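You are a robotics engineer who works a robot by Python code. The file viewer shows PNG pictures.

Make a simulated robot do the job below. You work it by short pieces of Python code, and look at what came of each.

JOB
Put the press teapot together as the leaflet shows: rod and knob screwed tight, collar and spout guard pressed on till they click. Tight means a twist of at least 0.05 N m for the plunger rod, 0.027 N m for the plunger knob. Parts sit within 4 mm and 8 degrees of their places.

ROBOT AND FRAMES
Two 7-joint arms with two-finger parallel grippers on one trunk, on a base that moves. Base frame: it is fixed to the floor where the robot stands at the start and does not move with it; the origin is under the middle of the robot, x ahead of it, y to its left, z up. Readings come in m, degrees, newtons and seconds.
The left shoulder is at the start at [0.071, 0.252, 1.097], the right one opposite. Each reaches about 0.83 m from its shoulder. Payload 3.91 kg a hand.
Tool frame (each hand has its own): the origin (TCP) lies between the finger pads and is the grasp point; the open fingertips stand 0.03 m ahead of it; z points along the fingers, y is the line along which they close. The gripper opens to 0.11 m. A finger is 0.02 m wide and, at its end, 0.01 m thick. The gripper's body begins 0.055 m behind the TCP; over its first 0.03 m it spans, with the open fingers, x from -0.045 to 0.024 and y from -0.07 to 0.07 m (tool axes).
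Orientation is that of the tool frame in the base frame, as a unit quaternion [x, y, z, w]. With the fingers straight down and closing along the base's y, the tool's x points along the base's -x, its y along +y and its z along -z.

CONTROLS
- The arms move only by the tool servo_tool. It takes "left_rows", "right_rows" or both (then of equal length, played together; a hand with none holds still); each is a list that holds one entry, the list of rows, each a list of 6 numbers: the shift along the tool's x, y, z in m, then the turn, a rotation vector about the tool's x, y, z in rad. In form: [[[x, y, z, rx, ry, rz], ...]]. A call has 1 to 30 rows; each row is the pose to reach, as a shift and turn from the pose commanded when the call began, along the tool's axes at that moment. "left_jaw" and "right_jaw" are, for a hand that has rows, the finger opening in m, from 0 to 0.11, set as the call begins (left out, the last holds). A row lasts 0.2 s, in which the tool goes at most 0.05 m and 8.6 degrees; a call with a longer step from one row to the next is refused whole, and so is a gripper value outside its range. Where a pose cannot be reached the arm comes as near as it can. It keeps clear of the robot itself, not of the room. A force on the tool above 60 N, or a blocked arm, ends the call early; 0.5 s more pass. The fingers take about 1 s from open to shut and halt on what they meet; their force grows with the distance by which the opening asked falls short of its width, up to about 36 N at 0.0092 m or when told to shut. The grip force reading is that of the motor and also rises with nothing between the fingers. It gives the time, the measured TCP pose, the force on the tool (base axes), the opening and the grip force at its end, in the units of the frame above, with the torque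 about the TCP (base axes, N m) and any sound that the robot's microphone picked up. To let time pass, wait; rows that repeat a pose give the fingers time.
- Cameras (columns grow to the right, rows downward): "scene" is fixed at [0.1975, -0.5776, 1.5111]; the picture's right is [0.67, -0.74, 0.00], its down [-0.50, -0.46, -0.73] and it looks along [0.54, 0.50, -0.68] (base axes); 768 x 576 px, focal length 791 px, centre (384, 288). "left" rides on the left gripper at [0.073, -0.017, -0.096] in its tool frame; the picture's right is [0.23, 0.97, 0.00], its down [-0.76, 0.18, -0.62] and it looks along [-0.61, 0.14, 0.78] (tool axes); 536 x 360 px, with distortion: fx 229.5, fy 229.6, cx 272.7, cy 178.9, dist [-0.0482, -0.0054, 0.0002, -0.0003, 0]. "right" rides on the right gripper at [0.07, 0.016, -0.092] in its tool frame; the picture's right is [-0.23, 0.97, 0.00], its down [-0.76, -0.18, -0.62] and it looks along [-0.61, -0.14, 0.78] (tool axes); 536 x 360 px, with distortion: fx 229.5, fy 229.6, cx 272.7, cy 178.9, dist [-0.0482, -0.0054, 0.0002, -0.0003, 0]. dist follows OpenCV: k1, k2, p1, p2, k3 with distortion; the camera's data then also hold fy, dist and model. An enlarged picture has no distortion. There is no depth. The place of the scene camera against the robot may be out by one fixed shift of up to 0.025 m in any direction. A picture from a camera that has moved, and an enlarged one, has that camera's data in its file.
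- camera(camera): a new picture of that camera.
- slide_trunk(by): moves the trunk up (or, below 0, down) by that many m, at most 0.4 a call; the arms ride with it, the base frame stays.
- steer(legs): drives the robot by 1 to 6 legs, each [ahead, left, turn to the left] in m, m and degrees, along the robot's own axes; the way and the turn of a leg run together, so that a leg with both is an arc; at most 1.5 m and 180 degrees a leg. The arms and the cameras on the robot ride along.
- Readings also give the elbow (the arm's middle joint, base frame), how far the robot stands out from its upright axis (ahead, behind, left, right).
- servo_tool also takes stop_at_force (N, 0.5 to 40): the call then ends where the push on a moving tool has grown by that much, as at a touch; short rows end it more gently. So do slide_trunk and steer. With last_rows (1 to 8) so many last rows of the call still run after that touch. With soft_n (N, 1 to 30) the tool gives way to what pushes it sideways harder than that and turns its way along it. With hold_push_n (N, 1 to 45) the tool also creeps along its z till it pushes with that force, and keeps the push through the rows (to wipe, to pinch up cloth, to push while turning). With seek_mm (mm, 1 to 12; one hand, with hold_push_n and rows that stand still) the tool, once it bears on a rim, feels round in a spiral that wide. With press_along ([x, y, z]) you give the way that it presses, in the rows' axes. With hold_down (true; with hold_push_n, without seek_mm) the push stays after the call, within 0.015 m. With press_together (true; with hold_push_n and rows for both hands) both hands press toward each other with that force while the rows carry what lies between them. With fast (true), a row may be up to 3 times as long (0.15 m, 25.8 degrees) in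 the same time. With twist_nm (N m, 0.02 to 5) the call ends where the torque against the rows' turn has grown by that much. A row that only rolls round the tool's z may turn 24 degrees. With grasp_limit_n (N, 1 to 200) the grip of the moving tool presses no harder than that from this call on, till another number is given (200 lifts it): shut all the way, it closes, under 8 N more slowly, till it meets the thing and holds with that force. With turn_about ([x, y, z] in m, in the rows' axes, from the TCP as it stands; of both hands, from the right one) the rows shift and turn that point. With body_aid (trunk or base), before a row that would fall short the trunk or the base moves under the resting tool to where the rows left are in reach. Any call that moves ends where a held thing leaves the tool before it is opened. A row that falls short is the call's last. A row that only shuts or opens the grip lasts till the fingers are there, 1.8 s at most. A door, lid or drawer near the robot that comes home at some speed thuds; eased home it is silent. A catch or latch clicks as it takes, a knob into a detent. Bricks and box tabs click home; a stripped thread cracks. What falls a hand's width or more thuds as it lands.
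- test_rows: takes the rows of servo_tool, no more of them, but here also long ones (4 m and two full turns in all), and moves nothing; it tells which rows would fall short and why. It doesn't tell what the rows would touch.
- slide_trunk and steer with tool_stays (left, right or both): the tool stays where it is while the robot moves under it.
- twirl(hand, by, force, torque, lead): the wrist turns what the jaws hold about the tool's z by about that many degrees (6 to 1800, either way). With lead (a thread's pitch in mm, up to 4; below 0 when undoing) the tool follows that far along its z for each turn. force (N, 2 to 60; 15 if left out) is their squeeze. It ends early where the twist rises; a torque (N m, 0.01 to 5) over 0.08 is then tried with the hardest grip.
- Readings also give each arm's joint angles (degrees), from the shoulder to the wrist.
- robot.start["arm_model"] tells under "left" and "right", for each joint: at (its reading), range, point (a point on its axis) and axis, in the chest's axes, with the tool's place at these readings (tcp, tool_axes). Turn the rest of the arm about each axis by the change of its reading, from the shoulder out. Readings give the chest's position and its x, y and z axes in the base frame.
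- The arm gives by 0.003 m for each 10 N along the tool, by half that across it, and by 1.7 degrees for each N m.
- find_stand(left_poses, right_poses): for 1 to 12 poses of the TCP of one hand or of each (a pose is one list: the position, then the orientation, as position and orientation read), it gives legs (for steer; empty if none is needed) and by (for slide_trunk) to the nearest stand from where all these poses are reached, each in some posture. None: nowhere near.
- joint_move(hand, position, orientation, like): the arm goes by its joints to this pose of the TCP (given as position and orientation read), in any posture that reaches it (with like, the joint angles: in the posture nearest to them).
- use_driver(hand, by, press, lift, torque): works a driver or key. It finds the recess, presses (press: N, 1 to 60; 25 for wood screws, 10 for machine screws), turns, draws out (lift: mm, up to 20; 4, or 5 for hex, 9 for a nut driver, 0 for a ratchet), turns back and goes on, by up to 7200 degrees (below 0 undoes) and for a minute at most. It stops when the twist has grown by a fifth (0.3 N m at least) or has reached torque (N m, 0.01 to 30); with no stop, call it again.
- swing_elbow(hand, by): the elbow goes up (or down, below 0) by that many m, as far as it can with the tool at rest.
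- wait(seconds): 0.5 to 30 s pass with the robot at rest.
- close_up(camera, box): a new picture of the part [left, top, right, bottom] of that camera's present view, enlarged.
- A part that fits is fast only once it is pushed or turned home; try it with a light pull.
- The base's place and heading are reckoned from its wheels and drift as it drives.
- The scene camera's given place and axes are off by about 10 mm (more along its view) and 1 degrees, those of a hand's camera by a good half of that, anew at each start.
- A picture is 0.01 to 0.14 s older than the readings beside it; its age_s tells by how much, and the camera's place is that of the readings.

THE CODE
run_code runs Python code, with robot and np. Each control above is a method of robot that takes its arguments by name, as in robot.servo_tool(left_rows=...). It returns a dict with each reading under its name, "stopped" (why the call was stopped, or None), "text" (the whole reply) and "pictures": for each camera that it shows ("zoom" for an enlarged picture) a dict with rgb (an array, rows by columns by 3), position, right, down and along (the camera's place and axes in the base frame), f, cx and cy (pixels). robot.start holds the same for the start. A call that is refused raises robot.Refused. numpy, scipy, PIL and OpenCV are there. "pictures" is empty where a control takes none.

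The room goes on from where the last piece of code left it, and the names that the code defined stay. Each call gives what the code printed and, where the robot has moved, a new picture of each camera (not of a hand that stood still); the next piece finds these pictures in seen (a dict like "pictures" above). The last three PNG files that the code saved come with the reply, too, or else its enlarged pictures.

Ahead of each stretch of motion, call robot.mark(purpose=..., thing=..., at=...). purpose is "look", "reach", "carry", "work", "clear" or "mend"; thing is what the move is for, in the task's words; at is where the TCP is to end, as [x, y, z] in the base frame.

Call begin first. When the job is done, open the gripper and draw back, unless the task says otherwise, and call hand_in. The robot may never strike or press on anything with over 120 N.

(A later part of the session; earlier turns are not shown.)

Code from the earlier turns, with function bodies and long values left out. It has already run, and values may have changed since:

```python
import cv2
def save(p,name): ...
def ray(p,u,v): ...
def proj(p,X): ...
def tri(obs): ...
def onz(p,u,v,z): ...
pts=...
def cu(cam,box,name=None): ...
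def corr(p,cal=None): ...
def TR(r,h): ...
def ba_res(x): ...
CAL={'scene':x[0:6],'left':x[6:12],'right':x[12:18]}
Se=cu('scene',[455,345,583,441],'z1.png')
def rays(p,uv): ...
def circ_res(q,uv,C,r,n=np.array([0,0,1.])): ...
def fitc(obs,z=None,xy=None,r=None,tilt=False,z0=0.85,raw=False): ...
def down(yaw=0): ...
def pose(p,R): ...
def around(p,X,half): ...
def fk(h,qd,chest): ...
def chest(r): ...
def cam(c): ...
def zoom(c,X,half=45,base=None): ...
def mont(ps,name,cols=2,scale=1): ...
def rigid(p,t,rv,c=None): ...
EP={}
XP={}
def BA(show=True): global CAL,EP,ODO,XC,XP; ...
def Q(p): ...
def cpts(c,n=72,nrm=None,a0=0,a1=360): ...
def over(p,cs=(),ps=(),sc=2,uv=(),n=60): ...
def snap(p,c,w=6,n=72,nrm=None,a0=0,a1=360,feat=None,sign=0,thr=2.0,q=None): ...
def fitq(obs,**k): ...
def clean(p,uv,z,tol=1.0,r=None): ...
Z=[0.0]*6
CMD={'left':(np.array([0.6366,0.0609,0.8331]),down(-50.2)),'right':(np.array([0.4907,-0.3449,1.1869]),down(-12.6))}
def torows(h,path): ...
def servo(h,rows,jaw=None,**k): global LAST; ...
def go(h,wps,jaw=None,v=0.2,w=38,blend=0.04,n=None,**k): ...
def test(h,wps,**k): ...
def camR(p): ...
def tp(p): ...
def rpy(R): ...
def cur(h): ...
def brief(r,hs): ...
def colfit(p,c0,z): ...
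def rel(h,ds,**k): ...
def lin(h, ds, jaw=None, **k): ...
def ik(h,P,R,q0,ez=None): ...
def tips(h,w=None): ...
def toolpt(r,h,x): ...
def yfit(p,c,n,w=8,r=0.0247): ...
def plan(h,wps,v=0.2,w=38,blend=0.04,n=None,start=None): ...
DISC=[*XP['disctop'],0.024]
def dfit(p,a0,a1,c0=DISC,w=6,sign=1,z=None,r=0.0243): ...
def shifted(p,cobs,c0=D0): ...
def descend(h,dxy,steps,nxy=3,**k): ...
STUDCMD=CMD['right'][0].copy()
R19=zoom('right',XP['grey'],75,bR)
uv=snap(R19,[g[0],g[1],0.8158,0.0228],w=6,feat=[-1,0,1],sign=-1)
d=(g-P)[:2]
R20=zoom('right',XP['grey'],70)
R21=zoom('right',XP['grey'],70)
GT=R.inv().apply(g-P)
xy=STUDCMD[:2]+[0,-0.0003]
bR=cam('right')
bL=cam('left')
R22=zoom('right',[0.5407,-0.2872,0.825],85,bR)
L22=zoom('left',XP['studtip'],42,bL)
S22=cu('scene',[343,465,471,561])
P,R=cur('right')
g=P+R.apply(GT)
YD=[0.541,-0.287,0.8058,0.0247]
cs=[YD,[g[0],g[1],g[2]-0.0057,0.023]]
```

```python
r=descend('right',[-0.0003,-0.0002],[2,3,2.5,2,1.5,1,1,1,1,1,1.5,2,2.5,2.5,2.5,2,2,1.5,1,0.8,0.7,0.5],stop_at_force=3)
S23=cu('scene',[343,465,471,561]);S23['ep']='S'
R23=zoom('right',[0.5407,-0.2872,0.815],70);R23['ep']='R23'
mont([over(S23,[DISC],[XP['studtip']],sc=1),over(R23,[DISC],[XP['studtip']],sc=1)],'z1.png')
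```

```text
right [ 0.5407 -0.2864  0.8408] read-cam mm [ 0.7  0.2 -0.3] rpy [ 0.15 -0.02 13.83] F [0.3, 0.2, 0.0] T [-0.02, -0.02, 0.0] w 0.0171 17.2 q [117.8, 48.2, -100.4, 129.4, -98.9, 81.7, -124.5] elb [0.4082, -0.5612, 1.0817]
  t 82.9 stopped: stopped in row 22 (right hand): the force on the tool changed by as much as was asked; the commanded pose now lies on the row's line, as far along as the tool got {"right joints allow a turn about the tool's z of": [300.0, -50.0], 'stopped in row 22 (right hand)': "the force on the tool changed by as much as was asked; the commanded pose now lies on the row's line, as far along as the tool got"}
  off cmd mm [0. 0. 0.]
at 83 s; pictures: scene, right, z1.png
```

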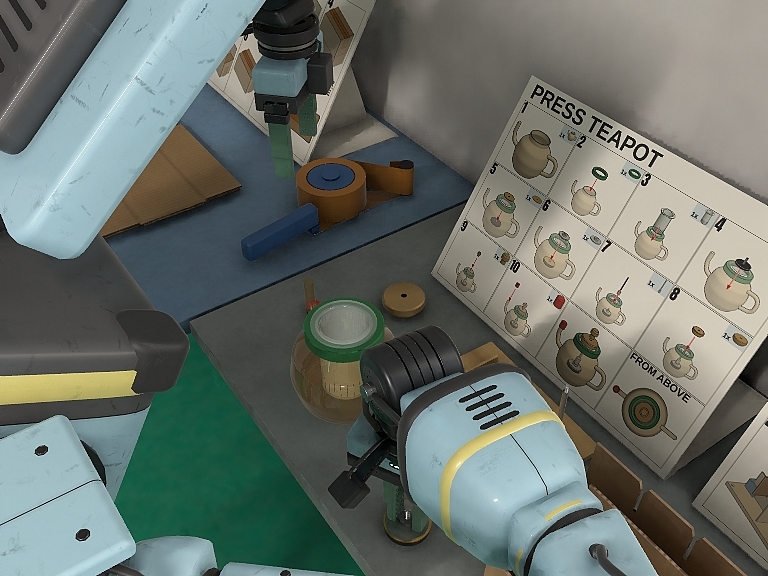

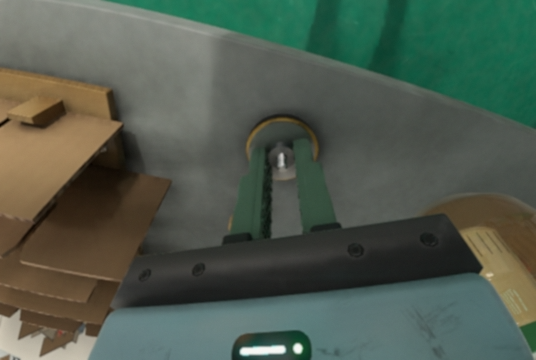

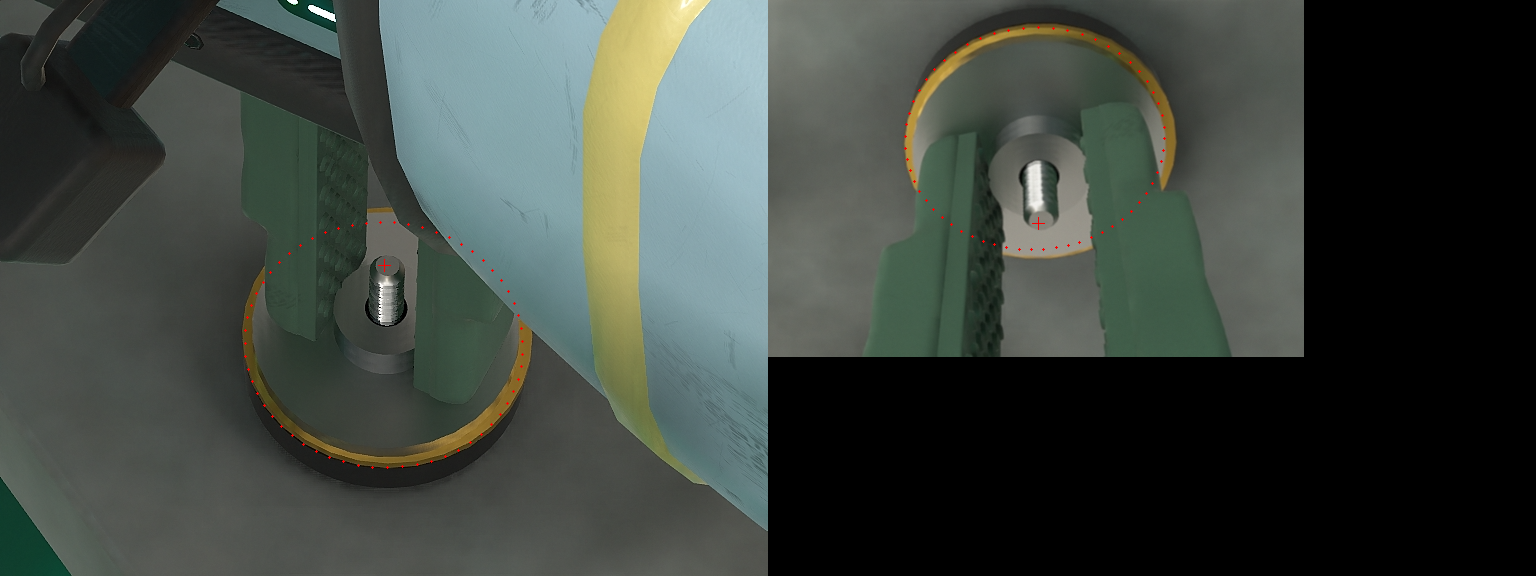

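```python
CMD['right']=(np.array([0.5422,-0.2868,0.841]),down(14))
robot.mark(purpose='clear',thing='grey plate',at=[0.542,-0.287,0.97])
r=servo('right',[Z],jaw=0.03)
robot.mark(purpose='reach',thing='plunger rod',at=[0.7225,-0.3492,0.906])
P=CMD['right'][0]
r=go('right',[(P+[0,0,0.018],None,0.06),(P+[0,0,0.14],None),([0.7225,-0.3492,0.985],down(14)),([0.7225,-0.3492,0.948],None,0.08)],v=0.2,blend=0.04)
bR=cam('right')
R24=zoom('right',[0.7225,-0.3492,0.87],70,bR);R24['ep']='R24'
R24b=zoom('right',XP['railR'],60,bR);R24b['ep']='R24'
mont([over(R24,[],list(XP.values())+tips('right'))],'z1.png',1);mont([over(R24b,[],list(XP.values()))],'z2.png',1)
```

```text
right [ 0.5407 -0.2866  0.8408] read-cam mm [ 0.6  0.3 -0.3] rpy [ 0.15 -0.02 13.83] F [-0.8, 0.5, -0.2] T [0.03, 0.02, 0.01] w 0.0302 0.1 q [117.8, 48.2, -100.4, 129.4, -98.9, 81.7, -124.5] elb [0.4082, -0.5612, 1.0817]
  t 83.5 stopped: None {'left_mean force': [0.35, -0.53, 0.26], 'right_mean force': [-0.2, -0.1, 0.53], "right joints allow a turn about the tool's z of": [300.0, -50.0]}
  off cmd mm [-1.5  0.2 -0.2]
right [ 0.7219 -0.348   0.9485] read-cam mm [ 0.4 -0.   2.5] rpy [-0.02 -0.03 13.93] F [0.6, -0.6, -0.4] T [0.01, -0.06, -0.01] w 0.0302 0.0 q [127.1, 35.8, -92.8, 86.2, -84.5, 91.6, -156.2] elb [0.46, -0.5135, 1.1299]
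  t 86.7 stopped: None {"right joints allow a turn about the tool's z of": [330.0, -10.0]}
  off cmd mm [-0.6  1.2  0.5]
at 87 s; pictures: scene, right, z1.png, z2.png
```

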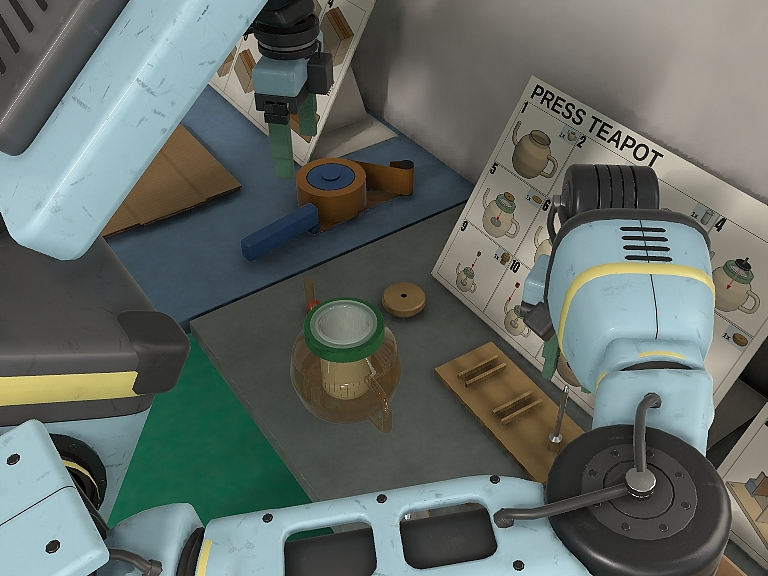

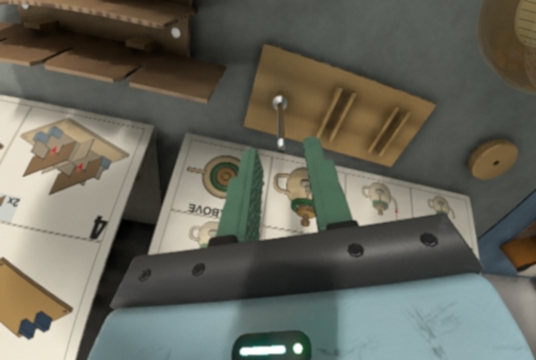

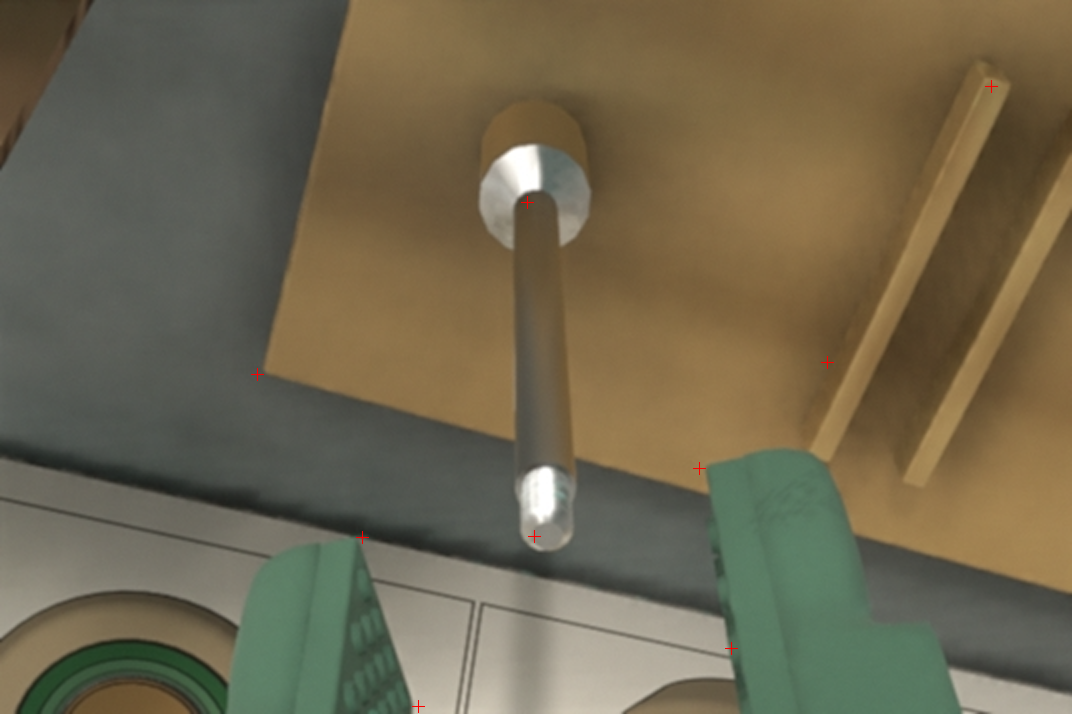

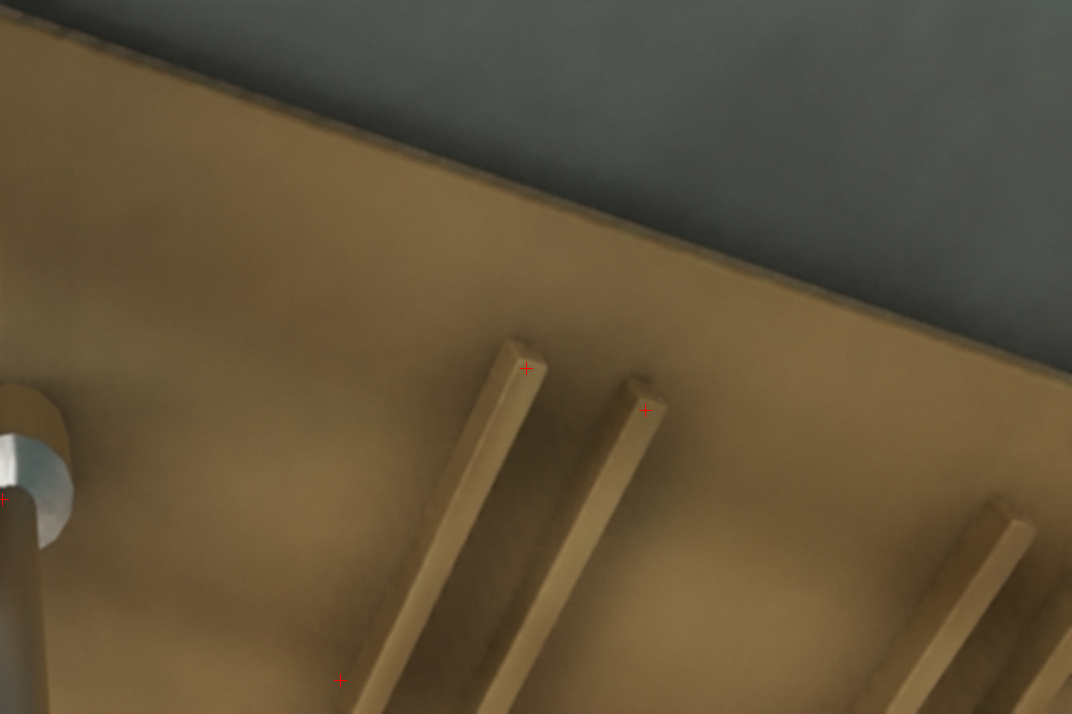

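```python
pts['rodtip']+=[(R24,547/2,530/2)];pts['rodcone']+=[(R24,535/2,197.5/2)];pts['boardc4']+=[(R24,264/2,373/2)];pts['railR']+=[(R24b,532/2,364/2)];pts['railL']+=[(R24b,651/2,406/2)]
BA(False);print(CAL,EP['R24'],XP['rodtip'],XP['rodcone'],XP['studtip'],XP['boardc4'])
def tpc(p):
    e=p.get('ep');q=rigid(p,EP[e][:3],EP[e][3:]) if e in EP else p
    return tp(q)
P,R=tpc(R24);print(P,rpy(R),R.inv().apply(XP['rodtip']-P),R.inv().apply(XP['rodcone']-P))
S24=cu('scene',[500,340,628,436]);S24['ep']='S'
mont([over(S24,[],list(XP.values())+[P+R.apply([sx*0.0097,sy*0.0157,0.03]) for sx in(1,-1) for sy in (1,-1)],sc=1.5)],'z1.png',1)
```

```text
{'scene': array([-0.0068, -0.0102, -0.0141,  0.0236,  0.0047,  0.0113]), 'left': array([-0.0016,  0.0065,  0.0047,  0.0047, -0.0019,  0.0079]), 'right': array([-0.0044, -0.0057, -0.0161, -0.009 , -0.0137, -0.0007])} [ 0.0002 -0.0009  0.0006  0.0002 -0.     -0.0004] [ 0.7223 -0.3492  0.9078] [ 0.7224 -0.349   0.8224] [ 0.5407 -0.287   0.8276] [ 0.7571 -0.3901  0.8044]
[ 0.7222 -0.3489  0.9492] [-0.   -0.04 13.91] [-0.0001 -0.0003  0.0413] [-0.0001 -0.0001  0.1268]
at 87 s; pictures: z1.png
```

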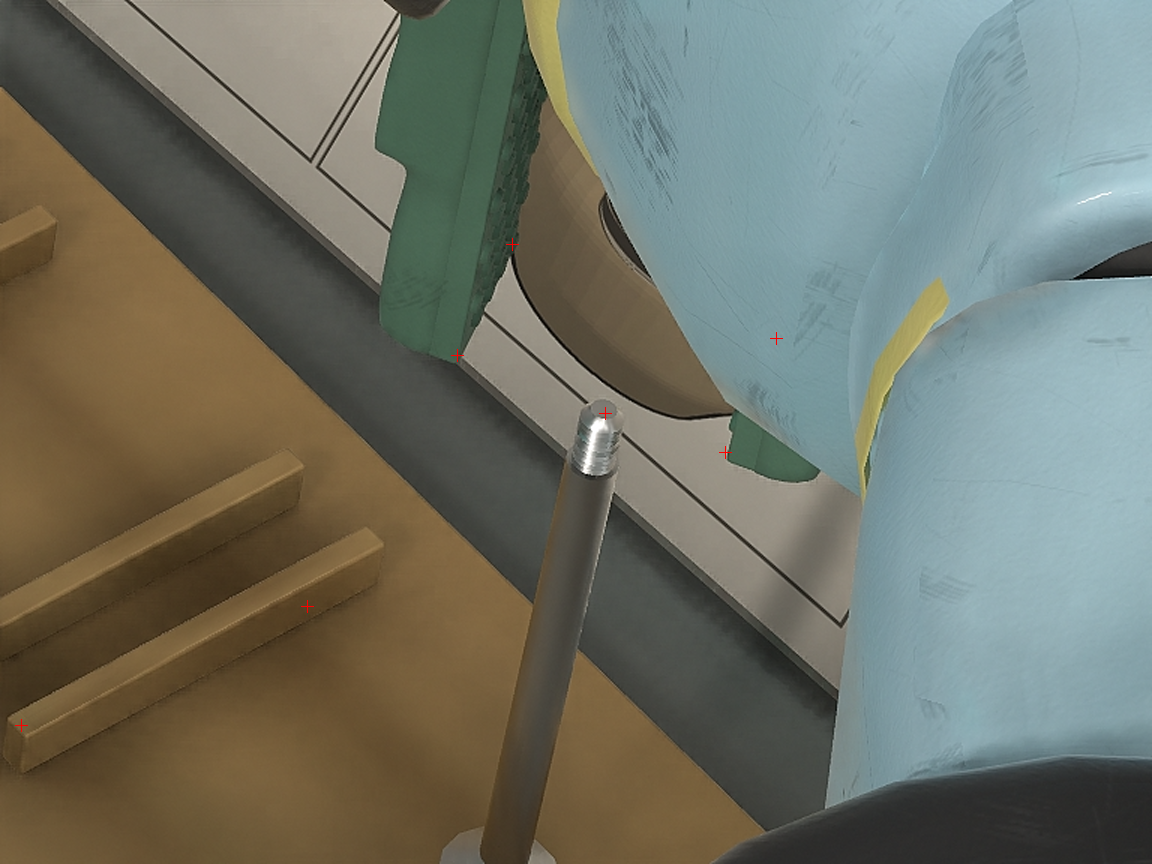

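```python
r=descend('right',[0.0001,-0.0002],[2,3,4,5,5,5,5,5,5,4,3,2],stop_at_force=3)
assert not r['stopped']
R25=zoom('right',[0.7225,-0.3492,0.87],80);R25['ep']='R25'
r=servo('right',[Z],jaw=0.0)
R26=zoom('right',[0.7225,-0.3492,0.87],80);R26['ep']='R25'
P,R=cur('right');ax=[P+R.apply([0,0,z]) for z in(-0.0067,0.0788,0.0968)]
mont([over(R25,[],ax)],'z1.png',1);mont([over(R26,[],ax)],'z2.png',1)
```

```text
right [ 0.7213 -0.3479  0.9002] read-cam mm [-0.1 -1.7  0.7] rpy [ 0.07 -0.05 13.92] F [0.3, 0.7, -0.1] T [-0.01, -0.02, -0.04] w 0.0302 0.1 q [122.5, 36.1, -94.2, 86.8, -87.9, 87.3, -155.9] elb [0.4606, -0.5123, 1.1041]
  t 89.6 stopped: None {"right joints allow a turn about the tool's z of": [330.0, -10.0]}
  off cmd mm [-1.3  1.5  0.2]
right [ 0.7213 -0.348   0.9001] read-cam mm [-0.1 -1.6  0.7] rpy [ 0.07 -0.04 13.92] F [0.7, 0.0, 0.4] T [0.06, -0.01, -0.04] w 0.0049 35.9 q [122.5, 36.1, -94.2, 86.8, -87.9, 87.3, -155.9] elb [0.4606, -0.5123, 1.1041]
  t 90.3 stopped: None {'left_mean force': [0.16, -0.03, 0.44], 'right_mean force': [0.11, -0.24, 0.19], "right joints allow a turn about the tool's z of": [330.0, -10.0]}
  off cmd mm [-1.3  1.4  0.1]
at 90 s; pictures: scene, right, z1.png, z2.png
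```

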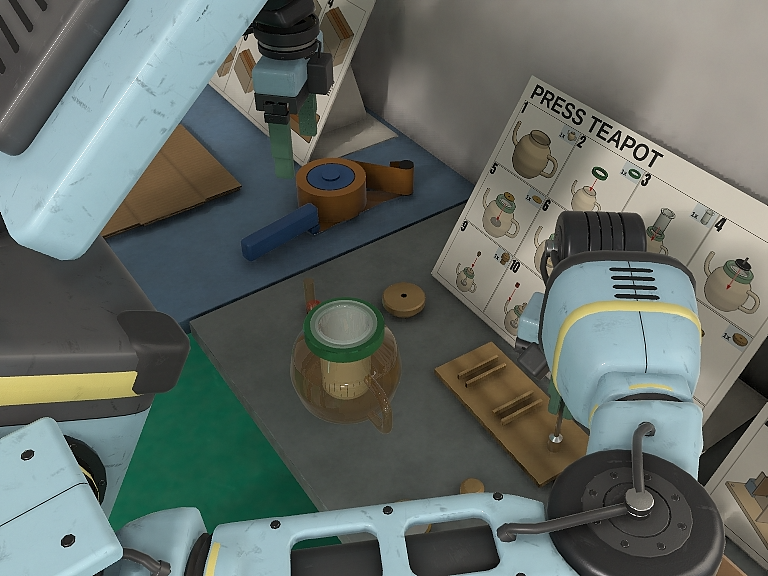

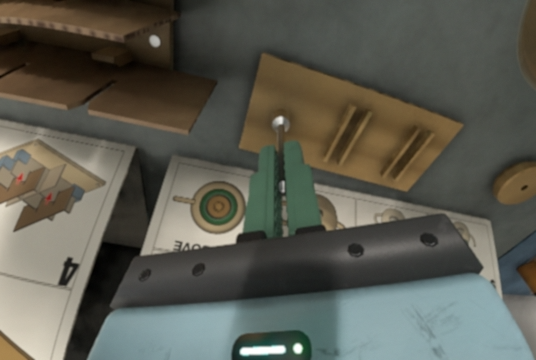

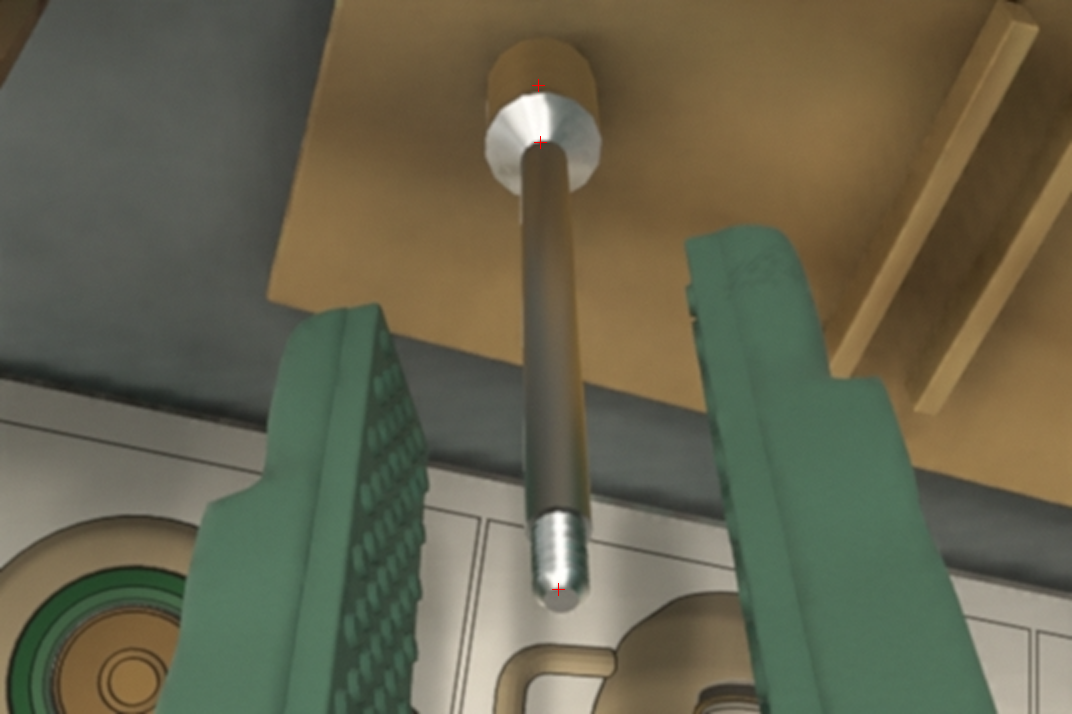

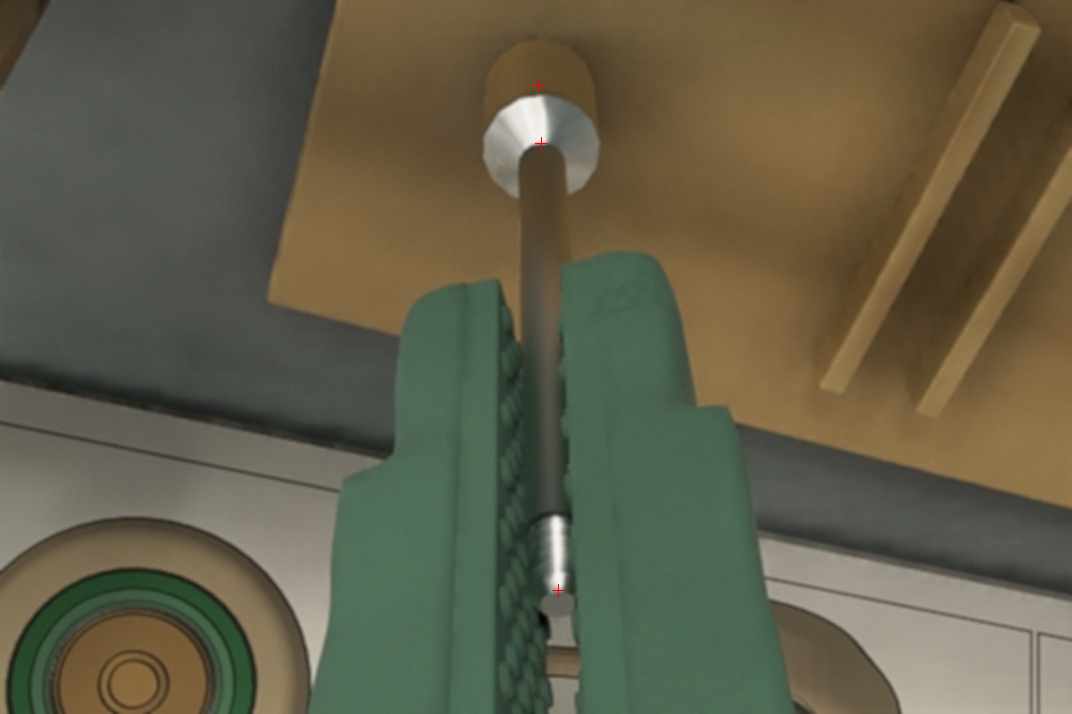

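```python
robot.mark(purpose='carry',thing='plunger rod',at=[0.5415,-0.287,0.922])
P=CMD['right'][0]
r=go('right',[(P+[0,0,0.012],None,0.06),(P+[-0.005,0.005,0.07],None),([0.5412,-0.2872,0.965],down(50)),([0.5412,-0.2872,0.9305],None,0.06)],v=0.16,blend=0.03)
bR=cam('right');bL=cam('left')
R27=zoom('right',[0.5407,-0.2872,0.83],50,bR);R27['ep']='R27'
L27=zoom('left',XP['studtip'],42,bL);L27['ep']='L27'
S27=cu('scene',[343,465,471,561]);S27['ep']='S'
P,R=cur('right');cs=[[*(P+R.apply([-0.0005,0,z])),0.0077] for z in(0.078,0.096)]+[YD]
mont([over(R27,cs)],'z1.png',1);mont([over(L27,cs,[XP['studtip']])],'z2.png',1);mont([over(S27,cs,[XP['studtip']],sc=1.5)],'z3.png',1)
```

```text
right [ 0.5395 -0.2861  0.9304] read-cam mm [ 0.5 -0.5  1.5] rpy [-0.33 -0.08 50.25] F [0.2, 0.5, -0.7] T [0.02, -0.01, 0.02] w 0.0049 36.0 q [125.5, 49.3, -90.9, 131.1, -85.6, 90.1, -161.1] elb [0.4023, -0.5597, 1.1168]
  t 93.5 stopped: None {"right joints allow a turn about the tool's z of": [330.0, -10.0]}
  off cmd mm [-1.7  1.1 -0.1]
at 94 s; pictures: scene, right, z1.png, z2.png, z3.png
```

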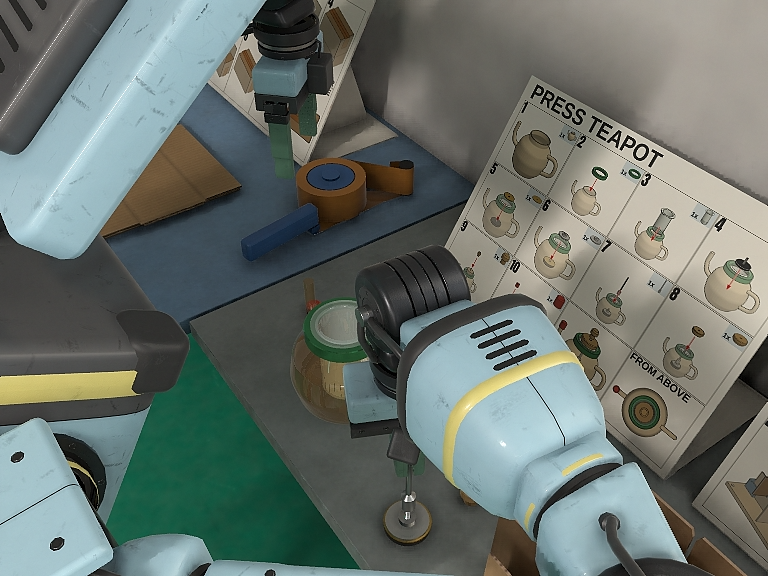

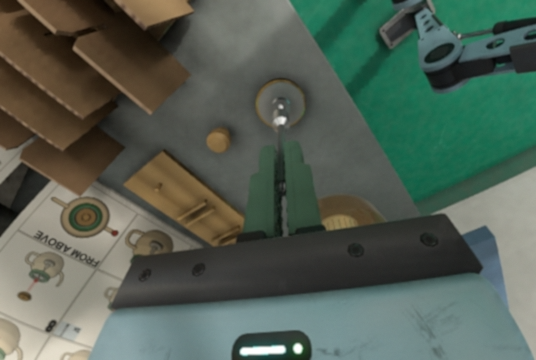

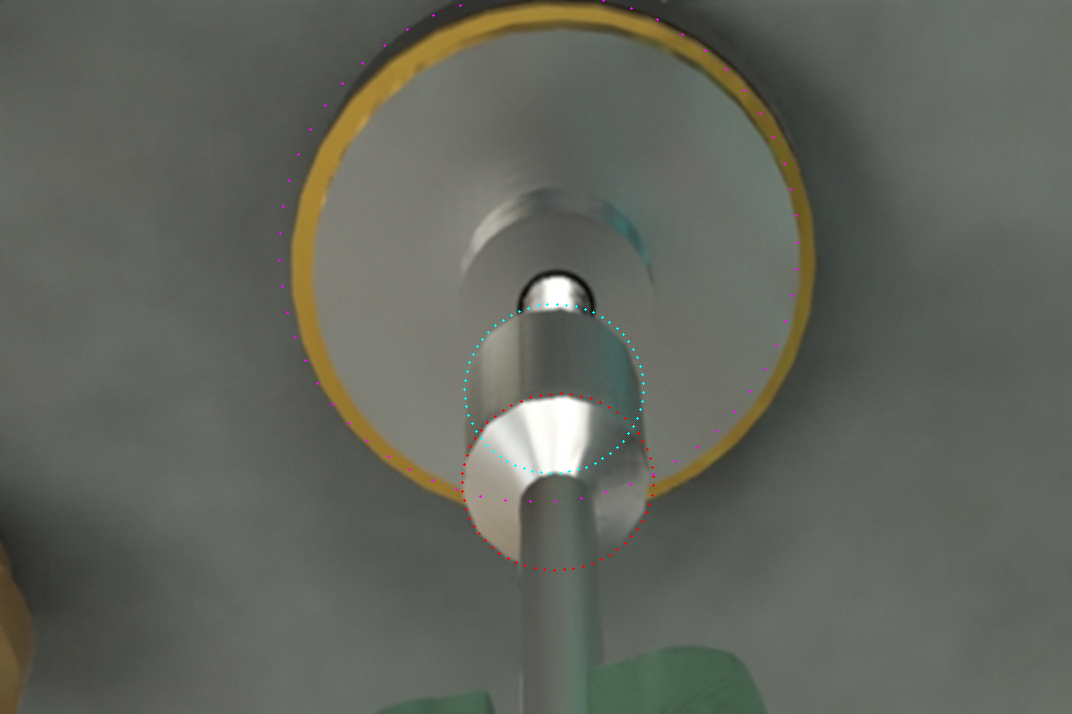

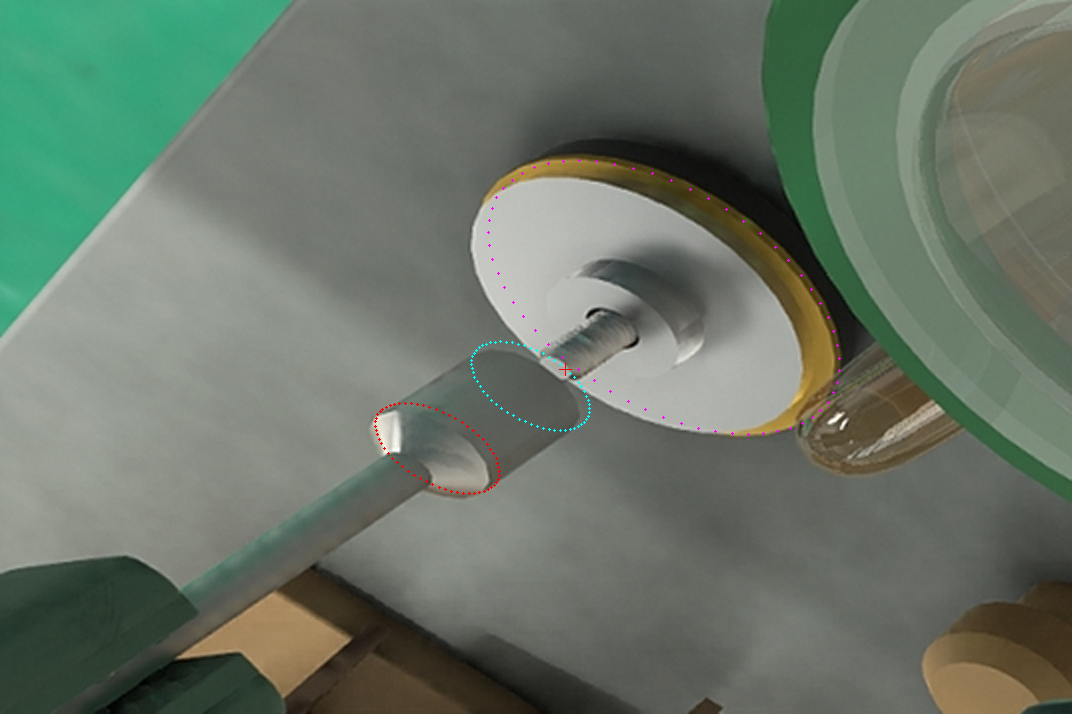

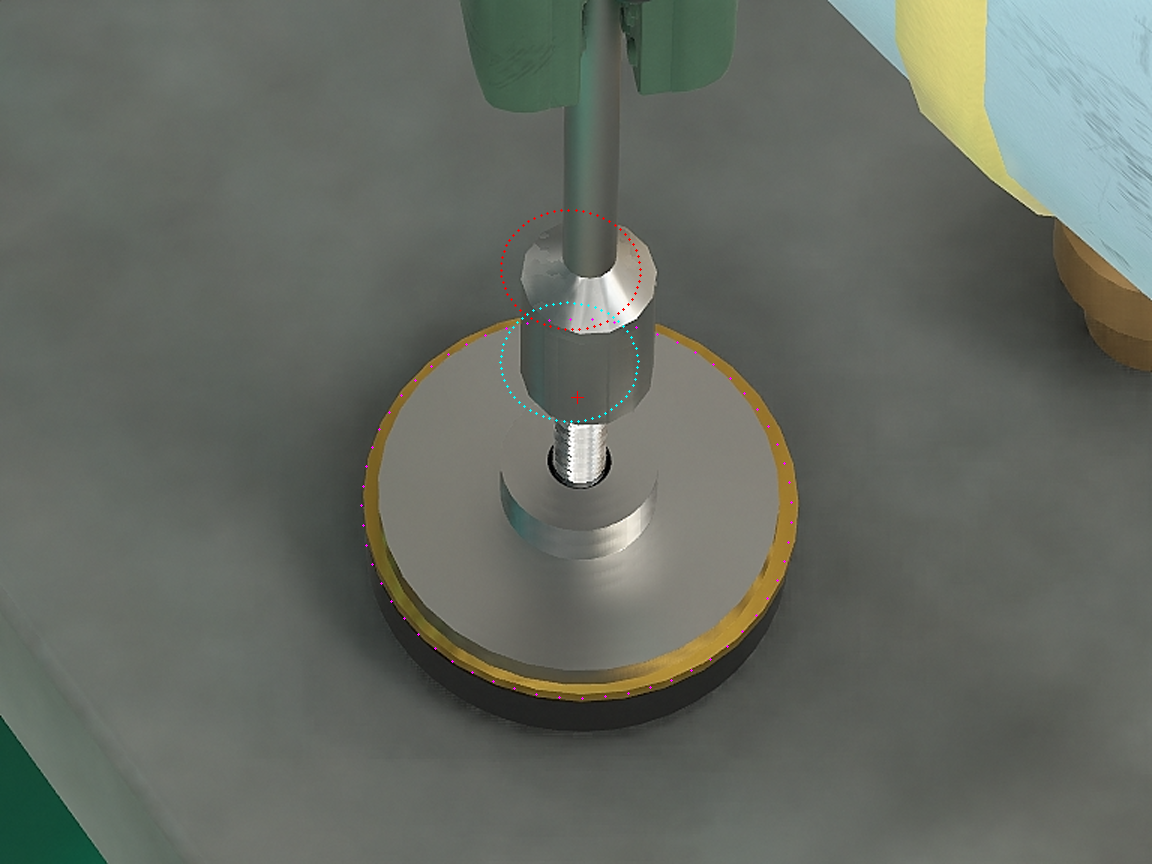

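```python
qS=Q(S27);st=onz(qS,388,265,0.8276);print('stud',st)
qL=shifted(L27,onz(Q(L27),558/2,367/2,0.8276),st)
qR=shifted(R27,onz(Q(R27),556.5/2,306/2,0.8148),st)
ob=[(qS,589/1.5,274/1.5),(qL,432/2,452/2),(qR,558/2,484/2)]
for o in (ob,ob[:2],ob[1:]):
    X,e=tri(o);print(X,e,(st-X)*1000)
```

```text
stud [ 0.5411 -0.2873  0.8276]
[ 0.5411 -0.2878  0.8521] [0.1, 0.2, 0.0] [  0.0537   0.4318 -24.5147]
[ 0.5411 -0.2878  0.8521] [0.2, 0.2] [  0.0524   0.41   -24.5255]
[ 0.541  -0.2878  0.8521] [0.1, 0.1] [  0.1188   0.4138 -24.4753]
at 94 s; pictures: none, as the robot has not moved
```

```python
r=descend('right',[0.0001,0.0004],[1.5,1.5,1.5,1,1,1,1,1,1,1,1,1,1,1,1,1,1],nxy=2,stop_at_force=4)
def rodlook(name='z1.png'):
    L=zoom('left',XP['studtip'],42);L['ep']='Lx';S=cu('scene',[343,465,471,561]);S['ep']='S'
    mont([cv2.resize(L['rgb'][50:290,140:440],None,fx=2.4,fy=2.4,interpolation=cv2.INTER_CUBIC),S['rgb'][:,150:630]],name);return L,S
L28,S28=rodlook()
```

```text
right [ 0.5391 -0.2853  0.915 ] read-cam mm [ 0.7 -1.5  1.8] rpy [-0.33 -0.05 50.19] F [0.3, 0.4, 1.7] T [-0.01, -0.02, -0.02] w 0.0049 36.0 q [123.6, 49.1, -91.9, 131.2, -88.1, 89.1, -160.9] elb [0.4039, -0.5639, 1.1079]
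  t 97.1 stopped: stopped in row 16 (right hand): the force on the tool changed by as much as was asked; the commanded pose now lies on the row's line, as far along as the tool got {"right joints allow a turn about the tool's z of": [330.0, -10.0], 'stopped in row 16 (right hand)': "the force on the tool changed by as much as was asked; the commanded pose now lies on the row's line, as far along as the tool got"}
  off cmd mm [0. 0. 0.]
at 97 s; pictures: scene, right, z1.png
```

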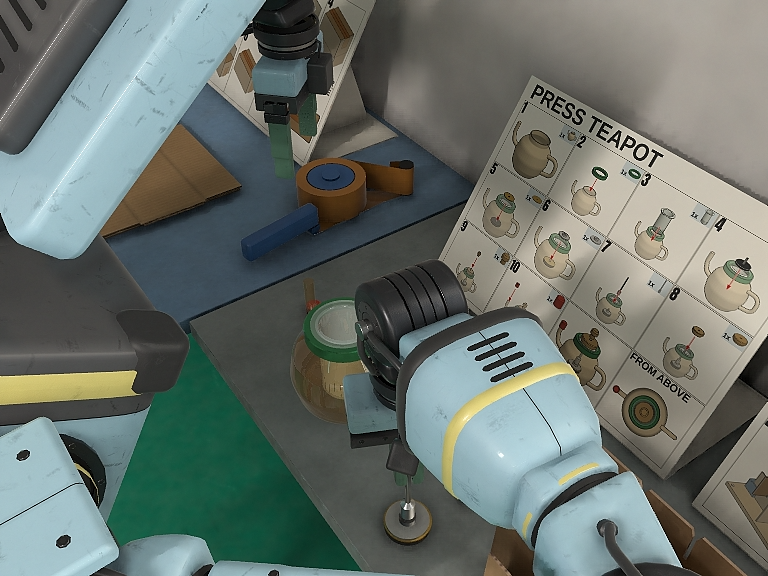

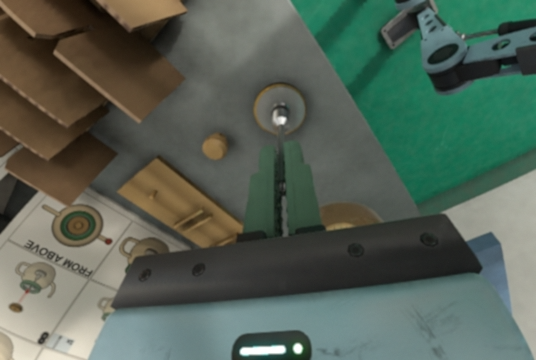

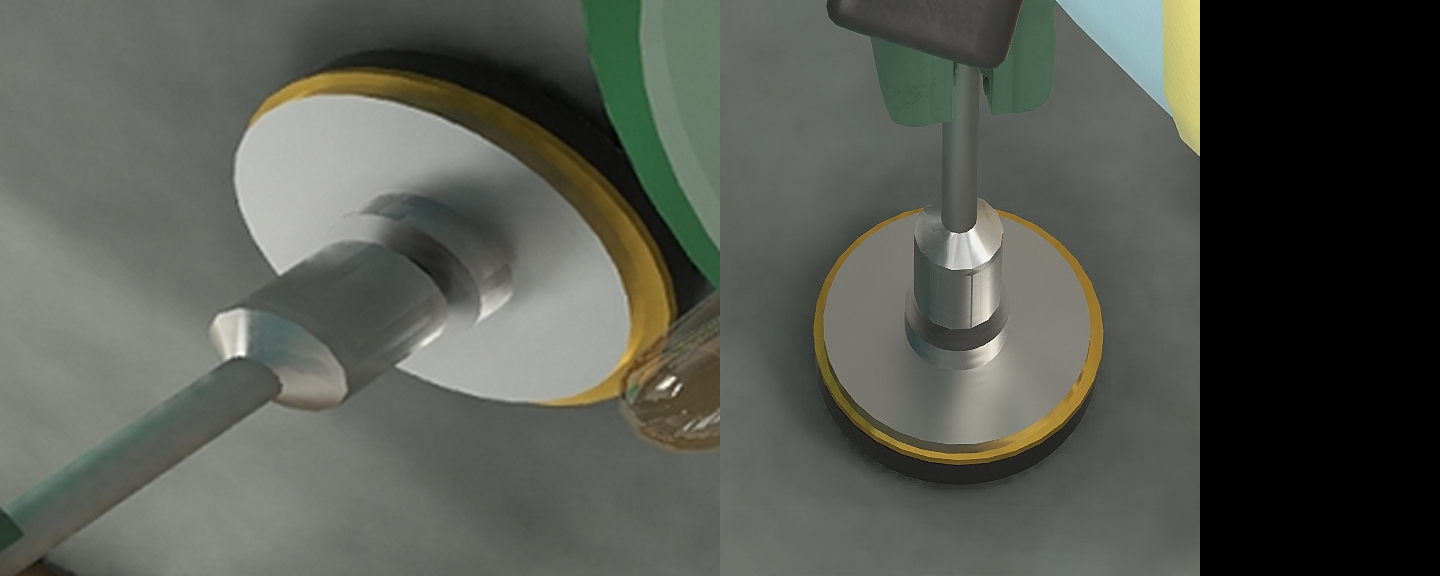

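```python
robot.mark(purpose='work',thing='plunger rod',at=[0.541,-0.287,0.911])
def roll(steps,dz=0): 
    a=np.cumsum(steps);return [[0,0,float(dz*x/a[-1]),0,0,float(np.radians(x))] for x in a]
def conez(L):
    return L
r=servo('right',roll([0.01,0.01,6,12,18]+[22]*12+[14,6]),hold_push_n=8,twist_nm=0.07)
L29,S29=rodlook()
```

```text
right [ 0.5392 -0.2857  0.9144] read-cam mm [ 0.8 -0.8  1.4] rpy [-0.4   0.05 89.97] F [-0.2, -0.4, 6.1] T [0.05, 0.0, -0.03] w 0.0049 35.8 q [113.6, 48.8, -81.0, 131.2, -90.8, 95.7, 159.3] elb [0.402, -0.5629, 1.0768]
  t 102.1 stopped: None {"right joints allow a turn about the tool's z of": [10.0, -330.0]}
  off cmd mm [0. 0. 0.]
at 102 s; pictures: scene, right, z1.png
```

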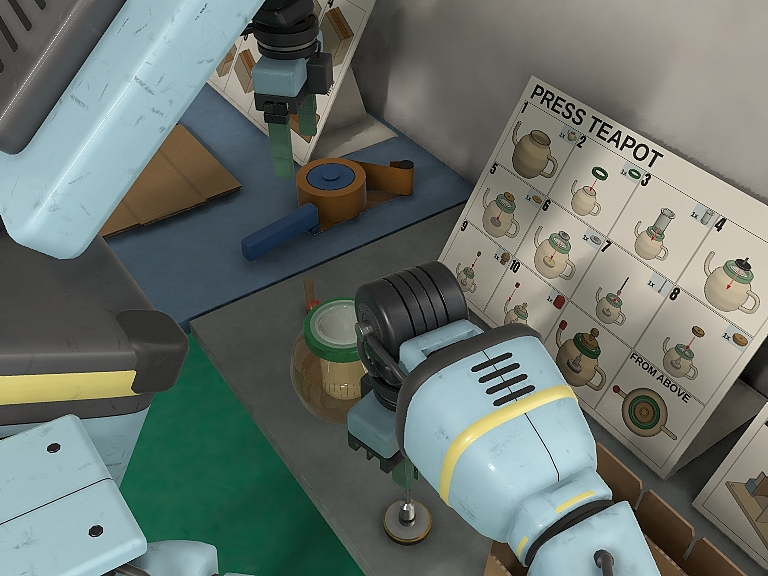

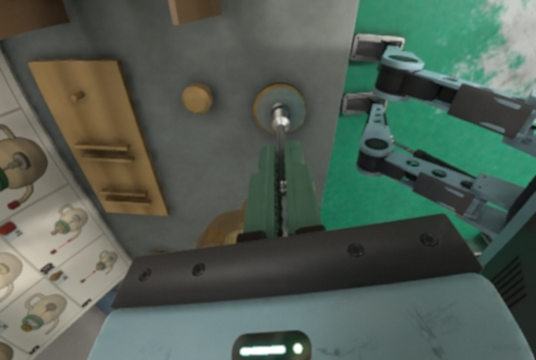

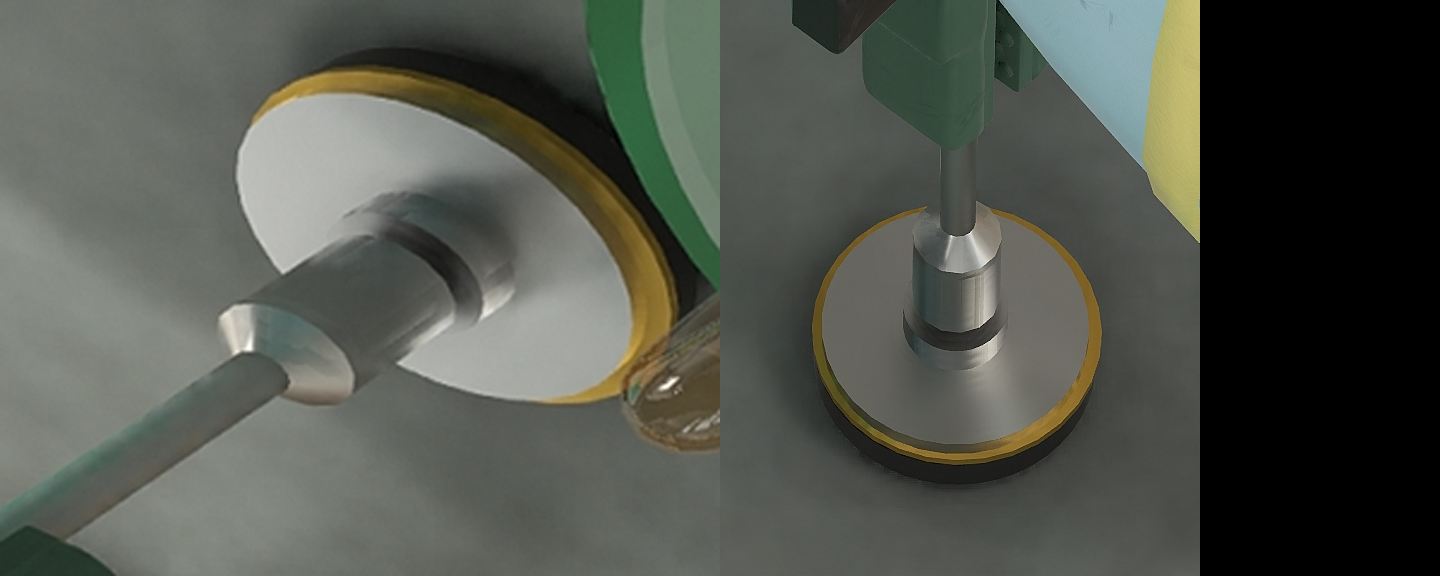

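```python
def stroke(h,openw,shut,push,tw,up=0.0018,ang=320):
    servo(h,[Z],jaw=openw)
    st=np.array([9,18]+[23.5]*12+[11]);st=st*ang/st.sum()
    servo(h,roll(-st,dz=-up))
    servo(h,[Z],jaw=shut)
    st=np.array([0.01,0.01,0.01,6,12,18]+[22]*12+[14,6]);st=st*ang/st.sum()
    return servo(h,roll(st),hold_push_n=push,twist_nm=tw)
def coneh(L,S):
    a=cv2.cvtColor(L29['rgb'],cv2.COLOR_RGB2GRAY)
    return None
r=stroke('right',0.016,0.0,8,0.07);L30,S30=rodlook('z1.png')
if not r['stopped']:
    r=stroke('right',0.016,0.0,8,0.07);L31,S31=rodlook('z2.png')
```

```text
right [ 0.5391 -0.2859  0.9146] read-cam mm [ 0.8 -0.7  1.5] rpy [-0.39  0.09 89.96] F [0.8, 0.3, -0.3] T [0.02, -0.01, 0.01] w 0.0157 0.1 q [113.6, 48.8, -80.9, 131.3, -90.8, 95.9, 159.4] elb [0.402, -0.5629, 1.0768]
  t 103.1 stopped: None {'left_mean force': [0.03, -0.26, -0.15], 'right_mean force': [0.1, 0.1, 0.27], "right joints allow a turn about the tool's z of": [10.0, -330.0]}
  off cmd mm [-0.1 -0.2  0.2]
right [ 0.5409 -0.2859  0.9133] read-cam mm [-0.5 -0.8  0.1] rpy [-0.05 -0.24 50.21] F [0.4, -0.2, 0.2] T [0.04, -0.01, 0.0] w 0.0157 0.0 q [114.4, 49.0, -82.0, 130.9, -90.6, 95.0, -161.2] elb [0.4073, -0.562, 1.0744]
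  t 106.6 stopped: None {"right joints allow a turn about the tool's z of": [330.0, -10.0]}
  off cmd mm [ 1.8 -0.2 -2.9]
right [ 0.5408 -0.2858  0.9132] read-cam mm [-0.5 -0.8  0.2] rpy [-0.04 -0.24 50.22] F [0.1, -0.1, 0.8] T [0.05, 0.02, -0.01] w 0.0046 36.3 q [114.3, 49.0, -82.0, 130.9, -90.6, 95.0, -161.2] elb [0.4073, -0.562, 1.0744]
  t 107.1 stopped: None {'left_mean force': [-0.14, -0.13, -0.01], 'right_mean force': [-0.2, -0.08, 0.05], "right joints allow a turn about the tool's z of": [330.0, -10.0]}
  off cmd mm [ 1.7 -0.1 -3. ]
right [ 0.5397 -0.2865  0.9122] read-cam mm [0.6 0.5 0.4] rpy [-0.06 -0.04 90.4 ] F [-0.6, -0.1, 6.7] T [0.02, 0.07, 0.02] w 0.0046 35.9 q [102.7, 46.8, -69.2, 130.7, -94.0, 103.6, 158.3] elb [0.4036, -0.553, 1.0309]
  t 112.2 stopped: None {"right joints allow a turn about the tool's z of": [10.0, -330.0]}
  off cmd mm [0. 0. 0.]
right [ 0.5397 -0.2865  0.9124] read-cam mm [0.6 0.5 0.4] rpy [-0.11  0.05 90.37] F [-0.5, 0.3, -0.7] T [-0.03, -0.01, 0.0] w 0.0157 0.1 q [102.7, 46.8, -69.2, 130.8, -94.1, 103.7, 158.5] elb [0.4036, -0.553, 1.0309]
  t 113.2 stopped: None {'left_mean force': [-0.26, -0.06, 0.03], 'right_mean force': [0.04, 0.39, 0.24], "right joints allow a turn about the tool's z of": [10.0, -330.0]}
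  off cmd mm [0.  0.1 0.2]
right [ 0.5411 -0.2872  0.9097] read-cam mm [-1.1  0.6  1. ] rpy [-0.47 -0.16 50.33] F [-0.5, -0.8, -1.1] T [0.02, 0.01, 0.0] w 0.0157 0.1 q [109.9, 48.4, -77.9, 131.1, -92.6, 97.8, -161.2] elb [0.4035, -0.5594, 1.0599]
  t 116.6 stopped: None {"right joints allow a turn about the tool's z of": [330.0, -10.0]}
  off cmd mm [ 1.4 -0.7 -4.2]
right [ 0.541  -0.2871  0.9096] read-cam mm [-1.   0.5  1. ] rpy [-0.45 -0.14 50.31] F [0.5, 0.0, 0.4] T [0.02, 0.04, 0.0] w 0.0046 36.0 q [109.9, 48.4, -77.9, 131.1, -92.6, 97.8, -161.1] elb [0.4035, -0.5594, 1.0599]
  t 117.2 stopped: None {'left_mean force': [-0.02, 0.05, 0.03], 'right_mean force': [0.13, 0.25, -0.21], "right joints allow a turn about the tool's z of": [330.0, -10.0]}
  off cmd mm [ 1.3 -0.6 -4.4]
right [ 0.5406 -0.2852  0.9087] read-cam mm [ 0.6 -0.1  1. ] rpy [-0.32  0.15 90.36] F [-1.2, -1.2, 7.0] T [-0.01, 0.11, 0.05] w 0.0045 36.3 q [96.8, 45.2, -63.4, 130.8, -96.6, 107.7, 157.8] elb [0.4057, -0.5499, 1.0106]
  t 122.4 stopped: None {"right joints allow a turn about the tool's z of": [10.0, -330.0]}
  off cmd mm [0. 0. 0.]
at 122 s; pictures: scene, right, z1.png, z2.png
```

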